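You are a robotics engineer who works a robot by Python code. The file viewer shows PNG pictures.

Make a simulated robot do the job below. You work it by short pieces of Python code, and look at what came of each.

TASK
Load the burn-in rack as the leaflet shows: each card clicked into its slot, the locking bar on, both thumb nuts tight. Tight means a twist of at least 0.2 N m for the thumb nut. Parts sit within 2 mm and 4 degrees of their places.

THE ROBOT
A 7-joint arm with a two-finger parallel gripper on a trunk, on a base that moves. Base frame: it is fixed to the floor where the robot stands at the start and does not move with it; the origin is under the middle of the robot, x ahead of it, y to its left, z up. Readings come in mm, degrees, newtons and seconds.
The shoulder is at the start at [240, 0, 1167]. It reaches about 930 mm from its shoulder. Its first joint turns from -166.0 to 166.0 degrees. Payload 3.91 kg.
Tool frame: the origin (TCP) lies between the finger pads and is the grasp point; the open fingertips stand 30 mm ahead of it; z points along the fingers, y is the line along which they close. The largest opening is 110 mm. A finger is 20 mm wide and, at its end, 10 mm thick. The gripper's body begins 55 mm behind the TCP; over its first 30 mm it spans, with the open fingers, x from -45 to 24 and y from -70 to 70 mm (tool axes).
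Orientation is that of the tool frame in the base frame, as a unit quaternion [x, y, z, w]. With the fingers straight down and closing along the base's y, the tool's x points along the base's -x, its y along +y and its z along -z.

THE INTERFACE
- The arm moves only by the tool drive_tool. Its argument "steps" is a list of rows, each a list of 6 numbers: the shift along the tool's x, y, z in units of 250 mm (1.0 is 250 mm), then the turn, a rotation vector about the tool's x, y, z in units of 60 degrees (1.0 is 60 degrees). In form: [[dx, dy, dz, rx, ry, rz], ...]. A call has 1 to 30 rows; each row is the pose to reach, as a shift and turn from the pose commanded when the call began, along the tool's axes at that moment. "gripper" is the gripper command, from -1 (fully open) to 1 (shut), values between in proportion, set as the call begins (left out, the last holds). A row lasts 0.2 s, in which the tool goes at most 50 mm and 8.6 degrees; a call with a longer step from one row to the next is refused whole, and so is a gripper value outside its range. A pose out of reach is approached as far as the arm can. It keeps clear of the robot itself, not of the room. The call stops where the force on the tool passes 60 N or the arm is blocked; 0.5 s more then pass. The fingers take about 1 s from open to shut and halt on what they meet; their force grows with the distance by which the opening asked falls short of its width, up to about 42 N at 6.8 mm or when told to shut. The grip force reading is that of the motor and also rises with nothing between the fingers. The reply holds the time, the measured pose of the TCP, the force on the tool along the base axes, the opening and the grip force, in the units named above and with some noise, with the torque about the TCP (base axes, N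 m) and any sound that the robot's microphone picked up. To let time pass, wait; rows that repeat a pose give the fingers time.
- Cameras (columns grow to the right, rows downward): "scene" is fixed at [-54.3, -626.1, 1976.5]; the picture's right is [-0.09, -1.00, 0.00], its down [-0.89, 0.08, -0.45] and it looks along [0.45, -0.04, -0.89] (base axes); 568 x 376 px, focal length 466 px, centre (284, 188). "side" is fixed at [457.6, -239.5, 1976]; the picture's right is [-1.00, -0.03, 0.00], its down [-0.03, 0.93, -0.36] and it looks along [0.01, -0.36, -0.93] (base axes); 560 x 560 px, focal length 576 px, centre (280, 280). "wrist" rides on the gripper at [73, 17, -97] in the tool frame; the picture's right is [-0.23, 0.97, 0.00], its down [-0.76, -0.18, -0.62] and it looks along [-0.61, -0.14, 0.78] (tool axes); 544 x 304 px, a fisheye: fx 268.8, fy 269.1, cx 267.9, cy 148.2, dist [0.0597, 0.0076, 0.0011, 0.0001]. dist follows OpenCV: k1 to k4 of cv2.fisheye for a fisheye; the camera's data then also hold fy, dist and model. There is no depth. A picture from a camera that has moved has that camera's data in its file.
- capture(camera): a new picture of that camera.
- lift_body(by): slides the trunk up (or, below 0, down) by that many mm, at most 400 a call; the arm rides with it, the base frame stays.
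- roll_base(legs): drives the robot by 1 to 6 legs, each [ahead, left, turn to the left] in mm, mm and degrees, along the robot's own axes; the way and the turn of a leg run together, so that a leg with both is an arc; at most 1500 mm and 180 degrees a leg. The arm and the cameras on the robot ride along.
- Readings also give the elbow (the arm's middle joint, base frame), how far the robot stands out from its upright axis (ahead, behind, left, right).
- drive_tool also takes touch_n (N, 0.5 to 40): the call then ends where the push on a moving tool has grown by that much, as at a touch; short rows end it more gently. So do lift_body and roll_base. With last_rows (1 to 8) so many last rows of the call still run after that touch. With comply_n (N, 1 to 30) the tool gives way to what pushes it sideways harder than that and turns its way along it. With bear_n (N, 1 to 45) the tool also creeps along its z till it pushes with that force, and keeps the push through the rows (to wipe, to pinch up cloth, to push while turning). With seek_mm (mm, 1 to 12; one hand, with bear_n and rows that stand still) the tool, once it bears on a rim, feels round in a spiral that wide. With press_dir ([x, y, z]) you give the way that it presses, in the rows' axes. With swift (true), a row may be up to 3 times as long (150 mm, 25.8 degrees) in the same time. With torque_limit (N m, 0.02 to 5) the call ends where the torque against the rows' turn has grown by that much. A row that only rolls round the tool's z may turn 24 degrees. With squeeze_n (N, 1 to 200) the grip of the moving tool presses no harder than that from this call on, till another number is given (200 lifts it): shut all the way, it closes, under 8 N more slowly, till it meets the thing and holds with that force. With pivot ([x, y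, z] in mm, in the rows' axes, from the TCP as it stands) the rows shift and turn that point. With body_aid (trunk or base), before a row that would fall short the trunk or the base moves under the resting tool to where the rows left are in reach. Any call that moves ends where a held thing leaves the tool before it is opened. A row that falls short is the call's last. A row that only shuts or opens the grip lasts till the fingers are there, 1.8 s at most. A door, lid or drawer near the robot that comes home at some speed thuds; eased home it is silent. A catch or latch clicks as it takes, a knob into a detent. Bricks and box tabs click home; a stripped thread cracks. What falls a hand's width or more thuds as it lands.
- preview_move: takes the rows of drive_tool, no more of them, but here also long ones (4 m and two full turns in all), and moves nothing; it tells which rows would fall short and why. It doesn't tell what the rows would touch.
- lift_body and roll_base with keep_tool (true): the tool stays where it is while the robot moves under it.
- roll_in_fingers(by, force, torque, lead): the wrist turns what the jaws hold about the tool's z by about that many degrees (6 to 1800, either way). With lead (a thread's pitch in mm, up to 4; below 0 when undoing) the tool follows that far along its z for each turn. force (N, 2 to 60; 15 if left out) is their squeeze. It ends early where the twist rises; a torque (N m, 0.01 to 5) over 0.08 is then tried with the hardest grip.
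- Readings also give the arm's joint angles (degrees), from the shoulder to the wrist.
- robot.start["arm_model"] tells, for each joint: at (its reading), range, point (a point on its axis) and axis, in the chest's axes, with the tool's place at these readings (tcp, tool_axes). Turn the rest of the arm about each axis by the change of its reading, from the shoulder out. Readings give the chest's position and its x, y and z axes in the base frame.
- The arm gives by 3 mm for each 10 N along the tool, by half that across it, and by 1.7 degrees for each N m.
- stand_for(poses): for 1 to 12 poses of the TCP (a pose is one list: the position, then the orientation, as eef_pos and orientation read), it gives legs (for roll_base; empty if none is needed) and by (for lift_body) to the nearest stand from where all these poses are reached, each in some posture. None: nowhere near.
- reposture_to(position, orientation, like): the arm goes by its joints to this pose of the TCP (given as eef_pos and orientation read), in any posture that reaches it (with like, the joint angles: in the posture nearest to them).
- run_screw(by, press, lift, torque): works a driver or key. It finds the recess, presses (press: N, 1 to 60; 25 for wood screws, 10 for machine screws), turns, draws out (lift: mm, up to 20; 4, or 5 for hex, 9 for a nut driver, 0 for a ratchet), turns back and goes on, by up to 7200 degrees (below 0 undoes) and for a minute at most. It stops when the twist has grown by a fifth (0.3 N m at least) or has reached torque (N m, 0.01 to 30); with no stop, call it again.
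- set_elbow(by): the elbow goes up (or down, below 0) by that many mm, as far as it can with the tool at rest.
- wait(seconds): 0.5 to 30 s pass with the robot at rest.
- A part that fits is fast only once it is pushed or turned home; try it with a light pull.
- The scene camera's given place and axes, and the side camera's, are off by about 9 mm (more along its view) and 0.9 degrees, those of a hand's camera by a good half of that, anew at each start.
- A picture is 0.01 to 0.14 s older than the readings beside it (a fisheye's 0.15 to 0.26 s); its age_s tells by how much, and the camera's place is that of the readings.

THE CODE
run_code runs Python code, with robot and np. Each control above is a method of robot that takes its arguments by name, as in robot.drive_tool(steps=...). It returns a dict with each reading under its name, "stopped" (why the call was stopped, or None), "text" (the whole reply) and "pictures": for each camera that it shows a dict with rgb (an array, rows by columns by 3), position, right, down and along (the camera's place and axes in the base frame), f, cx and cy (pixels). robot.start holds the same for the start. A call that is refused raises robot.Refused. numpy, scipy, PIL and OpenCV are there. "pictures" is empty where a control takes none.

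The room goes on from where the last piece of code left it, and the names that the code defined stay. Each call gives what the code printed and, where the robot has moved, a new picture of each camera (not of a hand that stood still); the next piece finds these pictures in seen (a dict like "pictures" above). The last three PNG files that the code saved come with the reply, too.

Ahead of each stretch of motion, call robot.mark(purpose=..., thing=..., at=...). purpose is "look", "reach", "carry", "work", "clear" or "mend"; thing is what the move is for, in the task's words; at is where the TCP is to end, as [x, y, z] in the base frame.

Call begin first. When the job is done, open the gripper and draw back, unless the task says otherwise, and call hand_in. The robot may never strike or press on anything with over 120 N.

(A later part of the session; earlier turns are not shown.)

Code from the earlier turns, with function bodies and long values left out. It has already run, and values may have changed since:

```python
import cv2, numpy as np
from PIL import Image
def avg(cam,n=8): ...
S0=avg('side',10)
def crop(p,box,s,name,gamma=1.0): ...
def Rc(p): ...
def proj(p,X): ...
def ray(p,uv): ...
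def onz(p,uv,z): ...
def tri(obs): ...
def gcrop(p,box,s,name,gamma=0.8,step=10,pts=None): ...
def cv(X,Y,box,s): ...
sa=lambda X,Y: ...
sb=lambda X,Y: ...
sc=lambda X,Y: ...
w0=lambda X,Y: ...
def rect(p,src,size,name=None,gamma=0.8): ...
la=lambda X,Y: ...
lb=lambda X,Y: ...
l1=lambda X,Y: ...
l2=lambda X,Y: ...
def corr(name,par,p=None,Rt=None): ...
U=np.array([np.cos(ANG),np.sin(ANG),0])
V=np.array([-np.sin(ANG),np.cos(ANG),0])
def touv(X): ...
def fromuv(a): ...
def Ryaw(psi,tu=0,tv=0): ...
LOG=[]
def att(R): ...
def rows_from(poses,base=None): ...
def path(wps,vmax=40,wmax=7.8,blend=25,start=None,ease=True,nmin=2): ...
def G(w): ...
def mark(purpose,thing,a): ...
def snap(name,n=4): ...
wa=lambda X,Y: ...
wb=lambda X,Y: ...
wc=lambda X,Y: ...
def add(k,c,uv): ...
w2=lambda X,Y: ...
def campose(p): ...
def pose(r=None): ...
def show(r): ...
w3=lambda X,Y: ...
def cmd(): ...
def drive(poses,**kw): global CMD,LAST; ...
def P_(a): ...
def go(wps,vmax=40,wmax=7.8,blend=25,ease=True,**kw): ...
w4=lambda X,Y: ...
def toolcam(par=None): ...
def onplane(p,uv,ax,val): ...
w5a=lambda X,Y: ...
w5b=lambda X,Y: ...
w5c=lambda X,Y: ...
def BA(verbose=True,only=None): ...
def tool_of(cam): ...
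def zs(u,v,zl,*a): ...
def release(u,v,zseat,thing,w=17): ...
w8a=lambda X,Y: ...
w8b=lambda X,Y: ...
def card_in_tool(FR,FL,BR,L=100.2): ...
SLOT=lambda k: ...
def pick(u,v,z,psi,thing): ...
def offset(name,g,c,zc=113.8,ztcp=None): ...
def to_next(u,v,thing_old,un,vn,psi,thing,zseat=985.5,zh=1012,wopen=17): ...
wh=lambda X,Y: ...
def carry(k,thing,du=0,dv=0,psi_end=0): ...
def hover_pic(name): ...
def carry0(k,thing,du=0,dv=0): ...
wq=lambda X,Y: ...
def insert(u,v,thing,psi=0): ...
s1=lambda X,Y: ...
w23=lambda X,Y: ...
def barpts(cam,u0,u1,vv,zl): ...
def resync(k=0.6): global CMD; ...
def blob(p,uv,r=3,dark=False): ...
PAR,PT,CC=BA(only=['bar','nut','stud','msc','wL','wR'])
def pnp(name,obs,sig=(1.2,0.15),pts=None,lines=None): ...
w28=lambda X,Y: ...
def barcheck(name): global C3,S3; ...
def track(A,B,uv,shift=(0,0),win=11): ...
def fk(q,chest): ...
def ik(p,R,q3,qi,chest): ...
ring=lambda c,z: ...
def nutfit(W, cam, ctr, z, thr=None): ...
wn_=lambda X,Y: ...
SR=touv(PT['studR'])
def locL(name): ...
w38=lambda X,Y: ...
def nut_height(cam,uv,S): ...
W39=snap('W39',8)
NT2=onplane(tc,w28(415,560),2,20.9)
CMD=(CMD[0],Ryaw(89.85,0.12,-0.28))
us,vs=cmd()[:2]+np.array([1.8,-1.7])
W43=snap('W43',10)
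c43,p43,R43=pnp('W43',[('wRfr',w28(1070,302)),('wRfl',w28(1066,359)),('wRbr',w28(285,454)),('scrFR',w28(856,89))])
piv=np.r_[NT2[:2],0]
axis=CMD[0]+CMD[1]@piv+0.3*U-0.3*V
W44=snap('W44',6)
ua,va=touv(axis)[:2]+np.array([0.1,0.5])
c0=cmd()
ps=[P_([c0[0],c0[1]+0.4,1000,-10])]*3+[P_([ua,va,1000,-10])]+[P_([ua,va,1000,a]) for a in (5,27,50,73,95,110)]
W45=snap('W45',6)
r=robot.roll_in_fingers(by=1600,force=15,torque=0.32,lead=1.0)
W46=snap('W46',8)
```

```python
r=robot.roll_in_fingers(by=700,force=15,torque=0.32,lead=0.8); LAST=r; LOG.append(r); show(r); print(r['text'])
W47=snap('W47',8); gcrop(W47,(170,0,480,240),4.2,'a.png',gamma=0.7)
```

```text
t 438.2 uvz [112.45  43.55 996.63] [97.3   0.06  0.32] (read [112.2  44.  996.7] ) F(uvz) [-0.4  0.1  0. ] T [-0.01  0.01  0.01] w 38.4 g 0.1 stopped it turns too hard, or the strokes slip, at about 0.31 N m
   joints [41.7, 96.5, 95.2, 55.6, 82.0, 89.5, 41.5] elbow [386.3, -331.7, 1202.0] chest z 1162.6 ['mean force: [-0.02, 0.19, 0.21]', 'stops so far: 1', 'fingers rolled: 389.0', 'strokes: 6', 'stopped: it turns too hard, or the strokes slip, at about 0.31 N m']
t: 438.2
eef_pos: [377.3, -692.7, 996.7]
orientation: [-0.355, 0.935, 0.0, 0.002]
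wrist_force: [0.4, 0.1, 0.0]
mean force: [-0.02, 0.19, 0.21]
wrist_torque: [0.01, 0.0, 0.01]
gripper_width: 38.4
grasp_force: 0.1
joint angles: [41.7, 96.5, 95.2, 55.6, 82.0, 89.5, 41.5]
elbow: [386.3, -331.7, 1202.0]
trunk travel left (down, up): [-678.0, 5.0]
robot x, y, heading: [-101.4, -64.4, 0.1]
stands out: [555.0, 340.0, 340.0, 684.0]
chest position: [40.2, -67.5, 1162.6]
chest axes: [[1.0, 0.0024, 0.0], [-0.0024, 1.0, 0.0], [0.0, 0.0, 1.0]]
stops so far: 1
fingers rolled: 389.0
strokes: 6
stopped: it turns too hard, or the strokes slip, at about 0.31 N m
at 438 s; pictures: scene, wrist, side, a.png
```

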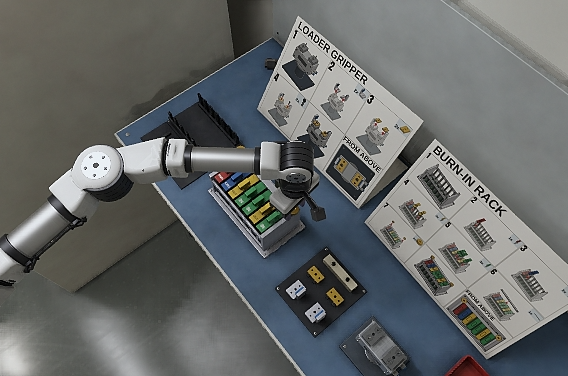

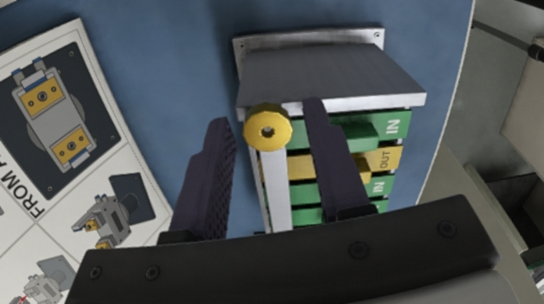

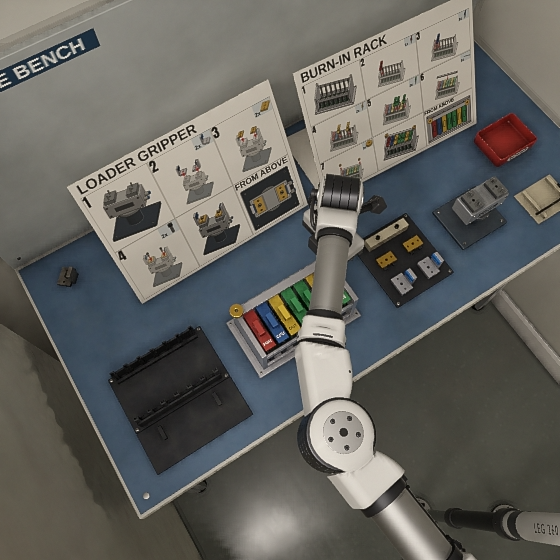

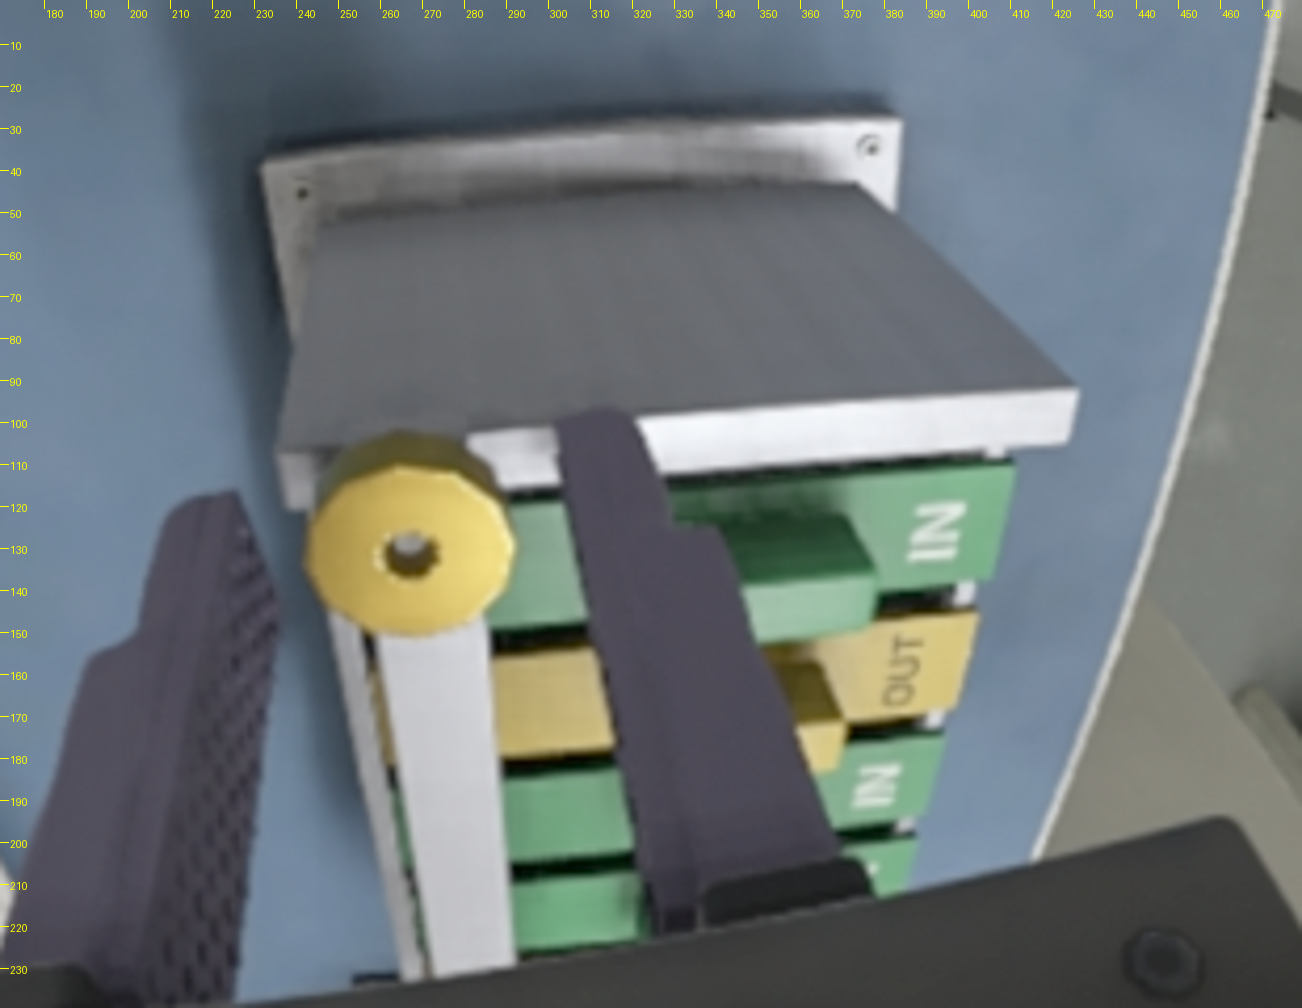

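```python
c47,p47,R47=pnp('W47',[('wRfr',w28(1080,387)),('wRfl',w28(1068,442)),('wRbr',w28(278,451)),('wRbl',w28(286,510)),('scrFR',w28(869,146))])
print('right nut top',nut_height(c47,w28(411,554),np.array([110.6,44.8])))
gcrop(W39,(280,0,480,200),6,'a.png',gamma=0.7,pts=proj(corr('W39',PAR),[PT[k] for k in ['wLfr','wLfl','matFR','nut1','mscrFR']]))
gcrop(W46,(230,50,380,170),8,'b.png',gamma=0.7)
```

```text
W47 tool [111.25  44.86 996.37] [97.29  0.03  0.32] res [[-0.0, -0.6], [-0.4, 0.6], [-0.4, 0.4], [0.5, -0.2], [0.5, -0.1]]
right nut top [110.6   44.81 976.51]
at 438 s; pictures: a.png, b.png
```

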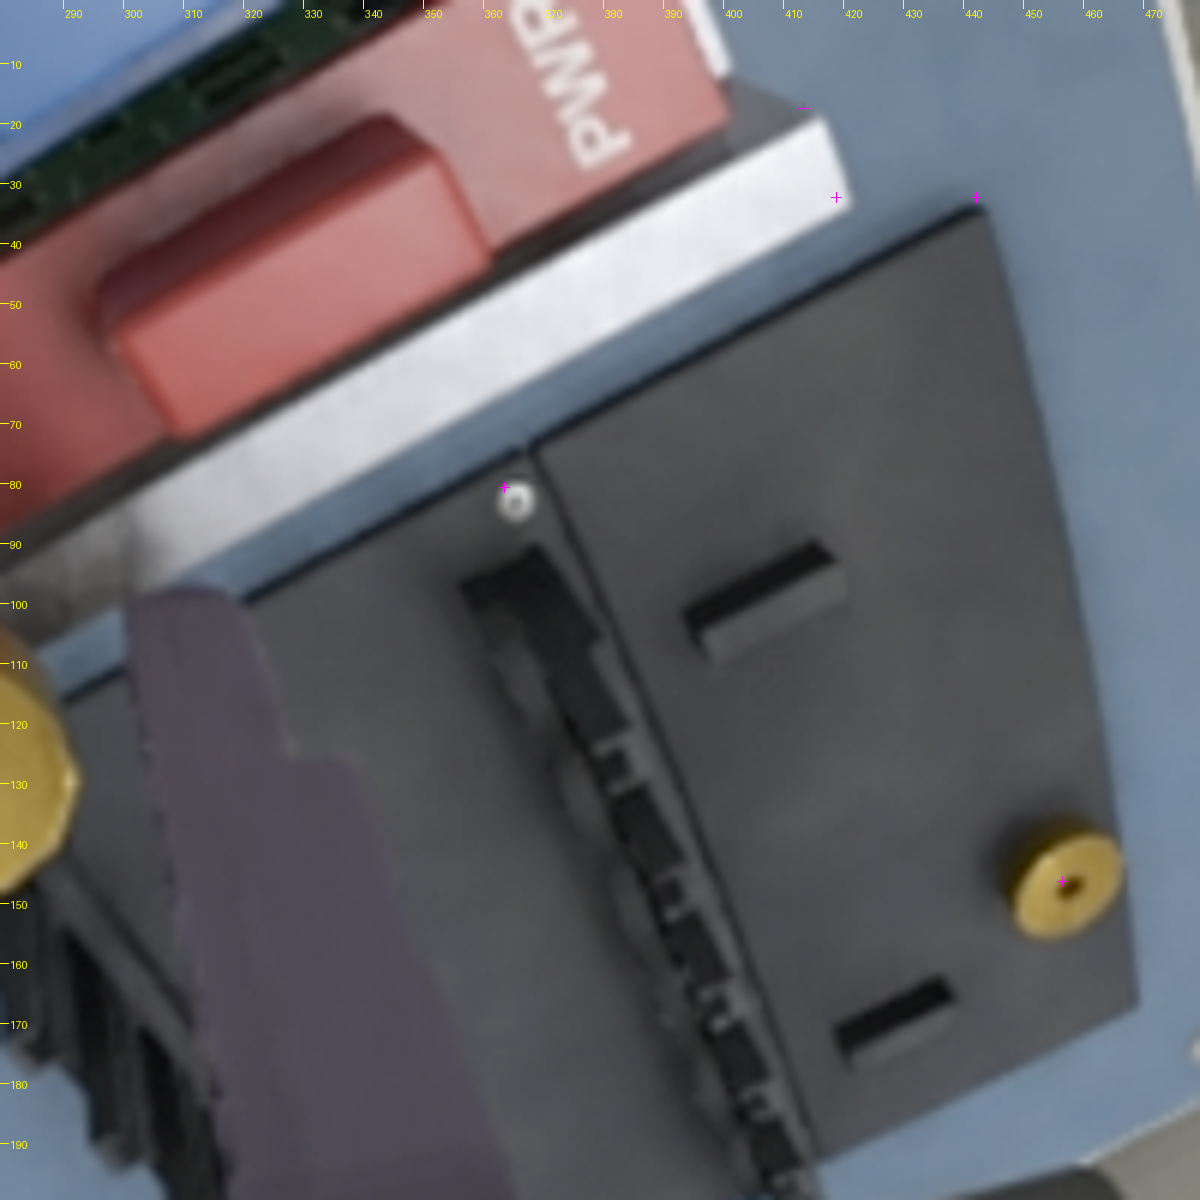

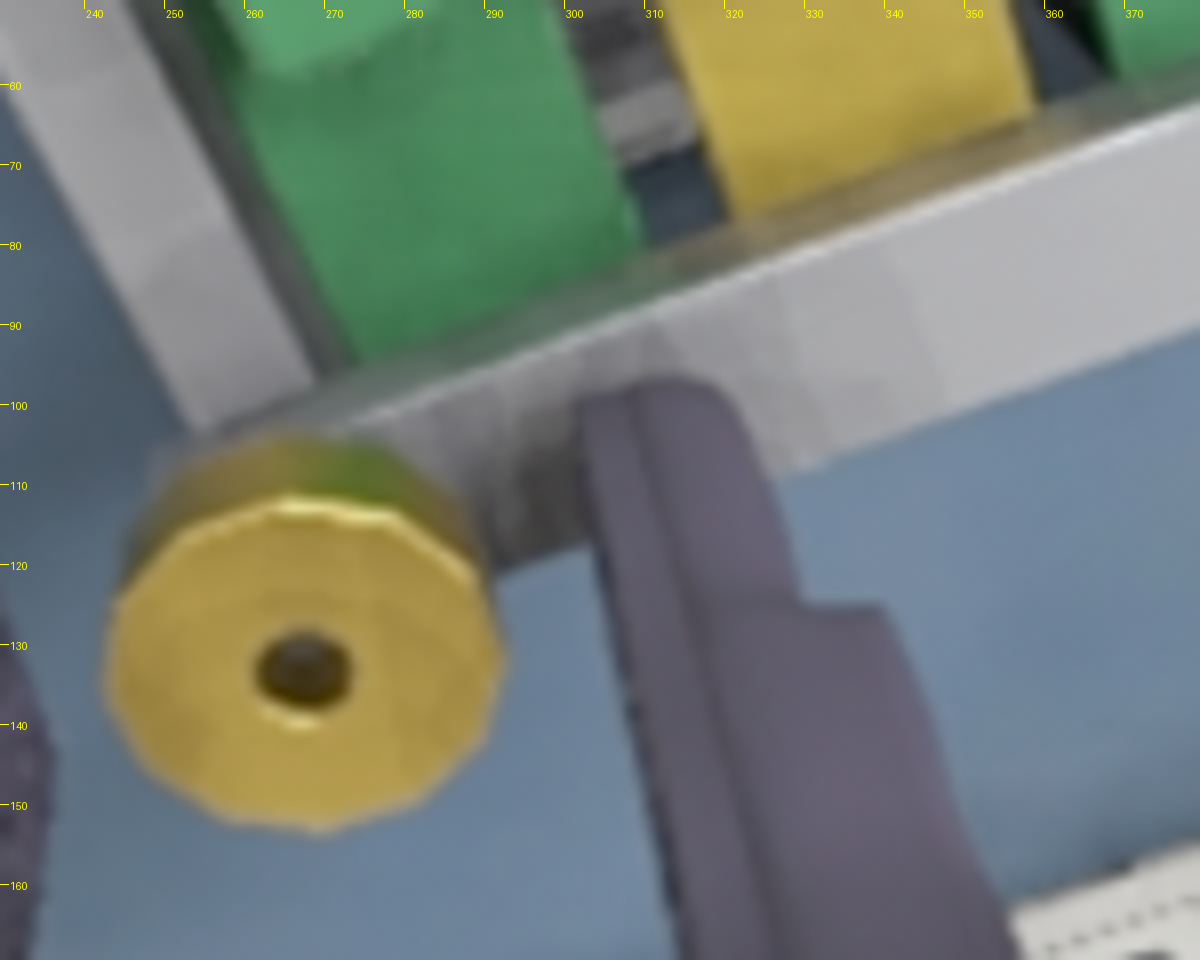

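```python
w39=lambda X,Y:cv(X,Y,(280,0),6)
c39,p39,R39=pnp('W39',[('wLfr',w39(821,116)),('wLfl',w39(855,204)),('matFR',w39(987,208)),('nut1',w39(1070,885)),('mscrFR',w39(515,500)),('matFL',w39(1139,1005))])
print('left nut top',nut_height(c39,w38(538,557),np.array([-94.8,45.4])))
CMD=(fromuv([112.2,43.8,996.7]),Ryaw(97.3,0.05,0.3))
tgt=[200,-110,1130,97]
qi,e=ik(fromuv(tgt[:3]),Ryaw(97),95,np.array(LAST['joint angles']),np.array(LAST['chest position'])); print(qi.round(0),'elbow',touv(fk(qi,np.array(LAST['chest position']))[0][3]).round(0))
mark('clear','burn-in rack',tgt)
r=drive([P_([112.2,43.8,z,97.3,0.05,0.3]) for z in (1002,1013,1028)])
r=go([[112.2,43.8,1075,97],tgt],blend=45,vmax=36,gripper=-1)
S7=avg('side',12); C7=avg('scene',12)
gcrop(S7,(215,235,370,385),7,'a.png'); gcrop(C7,(200,135,320,265),8,'b.png')
d=np.abs(S7['f32']-S0['f32']).mean(2); Image.fromarray(np.clip(d*4,0,255).astype(np.uint8)).resize((1000,1000)).save('c.png')
```

```text
W39 tool [-94.1   45.23 998.23] [69.69  0.05 -0.74] res [[0.2, 0.1], [-0.2, 0.3], [-0.1, -0.5], [-0.0, 0.5], [-0.0, -1.0], [0.2, 0.0]]
left nut top [-94.63  45.65 977.26]
[ 37. 118.  95.  85.  61.  88.  18.] elbow [-112. -292. 1330.]
t 439.2 uvz [ 110.77   43.79 1027.22] [97.35  0.14  0.23] (read [ 111.    44.1 1027.4] ) F(uvz) [-0.7  0.6  0.3] T [-0.01 -0.    0.01] w 38.4 g 0.1 stopped None
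   joints [42.0, 98.8, 94.0, 54.4, 80.8, 92.0, 42.2] elbow [384.2, -330.4, 1214.9] chest z 1162.6 ['stops so far: 1']
   cmd [ 112.2    43.8  1028.     97.3     0.05    0.3 ]
t 441.3 uvz [ 200.75 -110.8  1131.42] [96.97  0.04 -0.07] (read [ 198.7 -113.3 1130.1] ) F(uvz) [-0.7  0.  -0.2] T [-0.01  0.02  0.01] w 110.0 g 0.1 stopped None
   joints [37.2, 109.3, 85.0, 85.1, 71.1, 96.2, 14.8] elbow [388.1, -301.1, 1284.8] chest z 1162.5 ['stops so far: 1']
   cmd [ 200. -110. 1130.   97.    0.    0.]
at 441 s; pictures: scene, wrist, side, a.png, b.png, c.png
```

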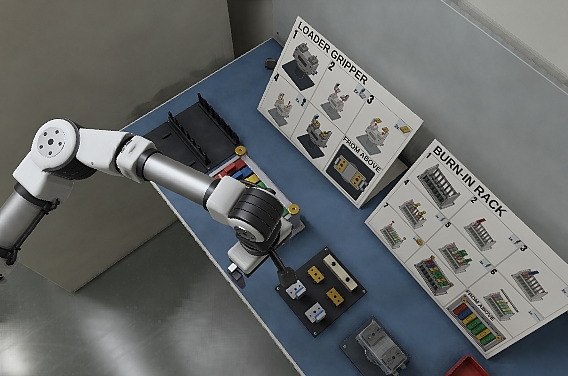

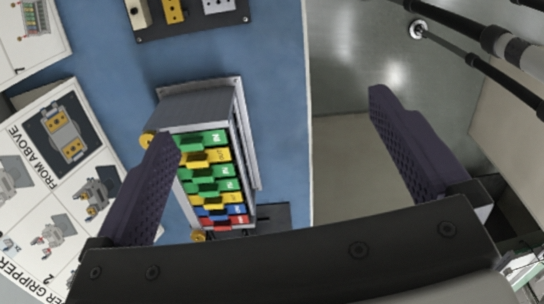

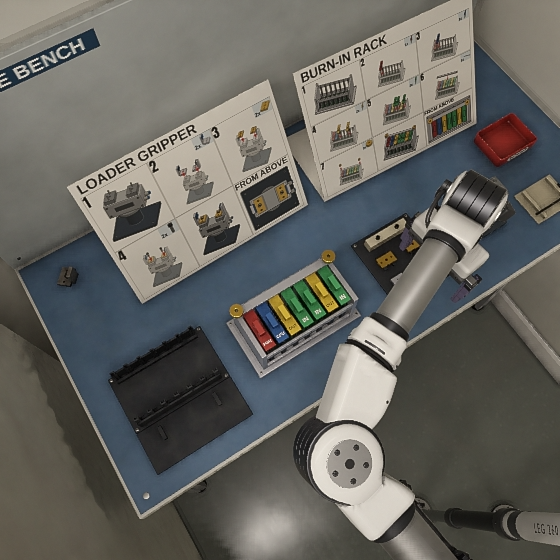

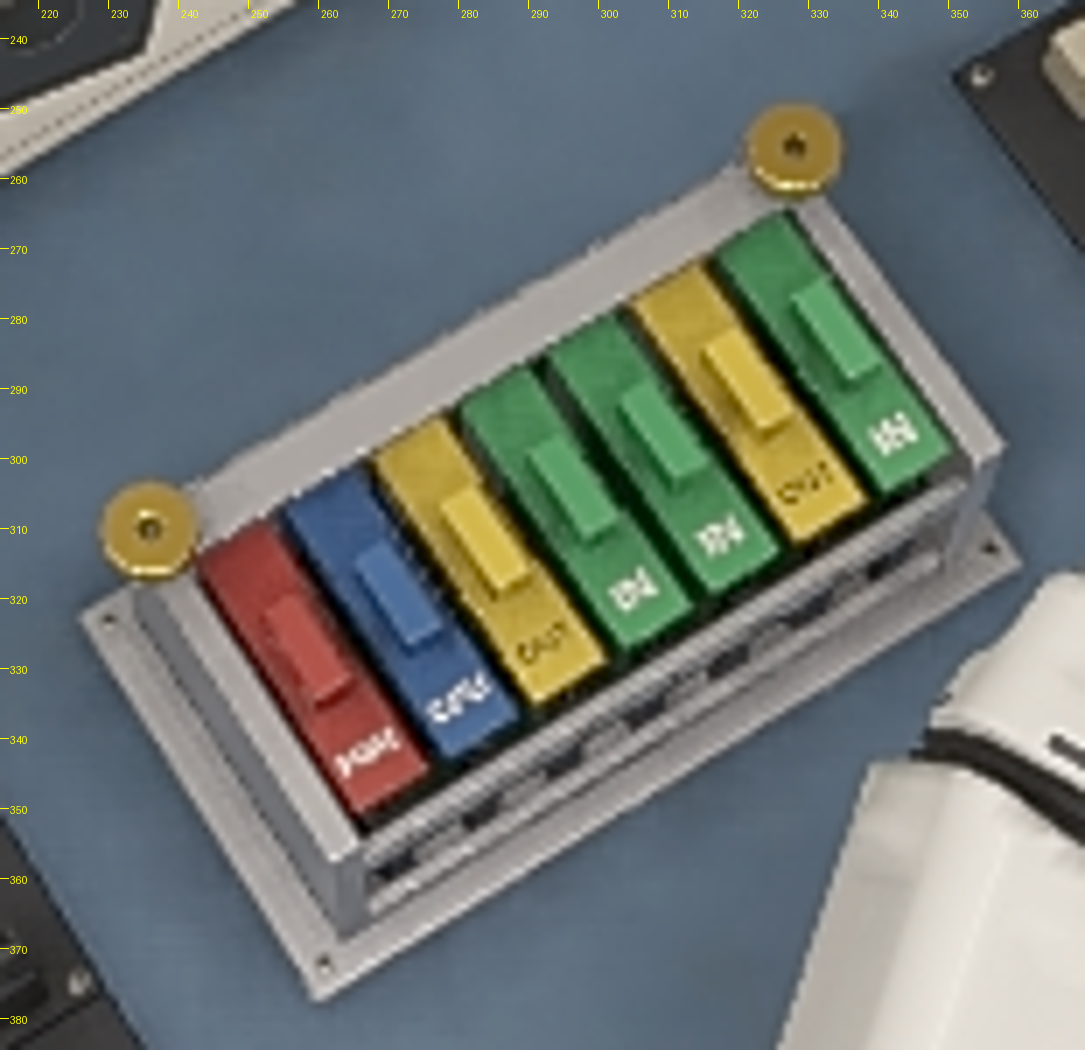

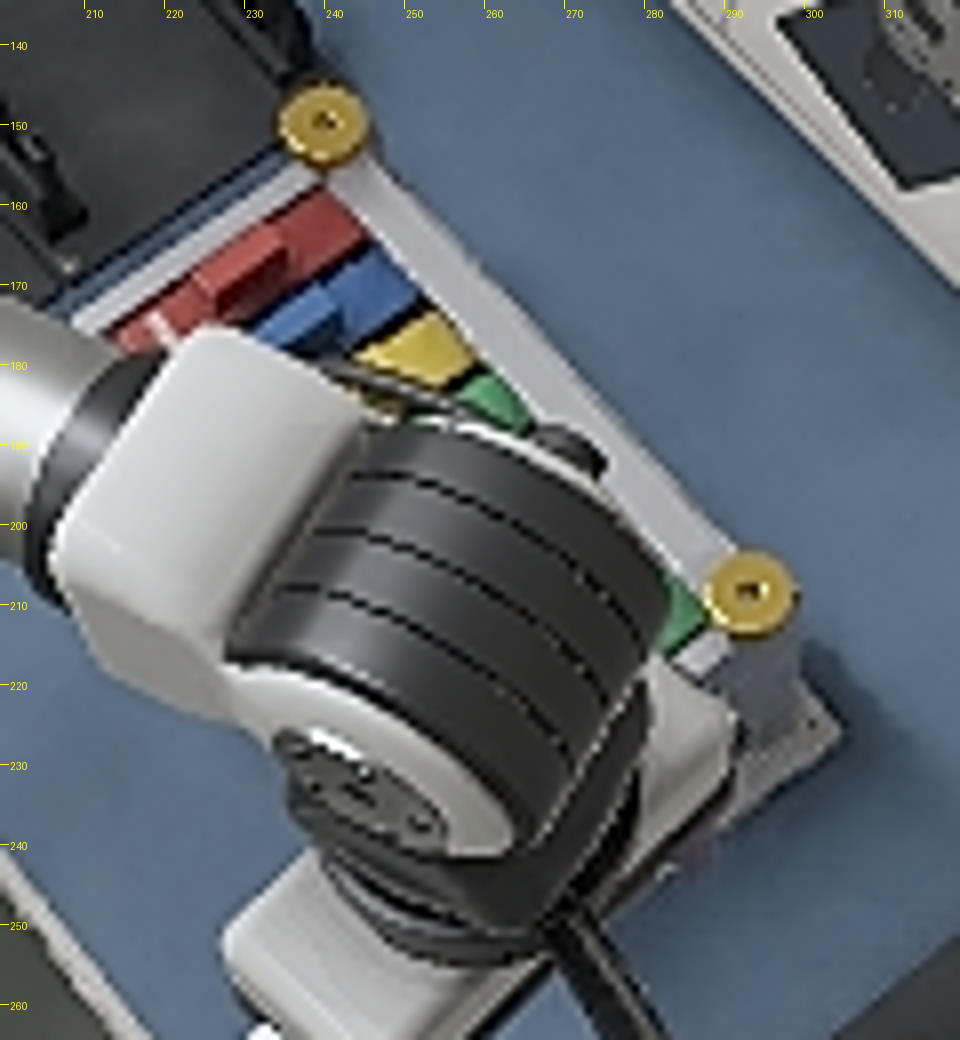

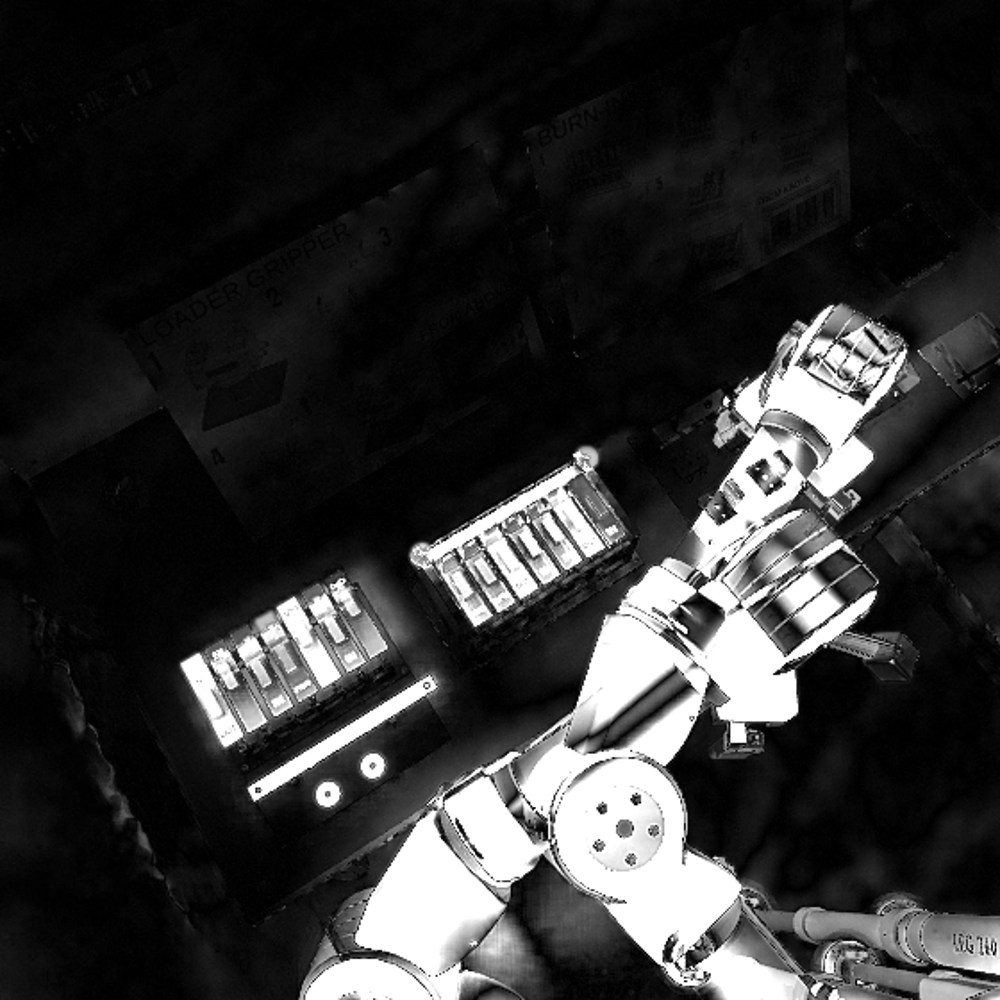

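```python
for r_ in LOG:
    for l in r_['text'].split('\n'):
        if any(k in l for k in ['heard','leant','blocked','crack','thud']): print(r_['t'],l)
```

```text
20.6 heard: snap
45.7 heard: snap
68.7 heard: snap
89.5 heard: snap
108.8 heard: snap
128.0 heard: snap
151.7 heard: snap
174.9 the forearm leant on something, up to 22 N
174.9 stopped in row 11: the arm was blocked (forearm on something outside); the commanded pose is now the measured one
178.1 the forearm leant on something, up to 7 N
at 441 s; pictures: none, as the robot has not moved
```

Request:
hand_in()

```text
Handed in.
```

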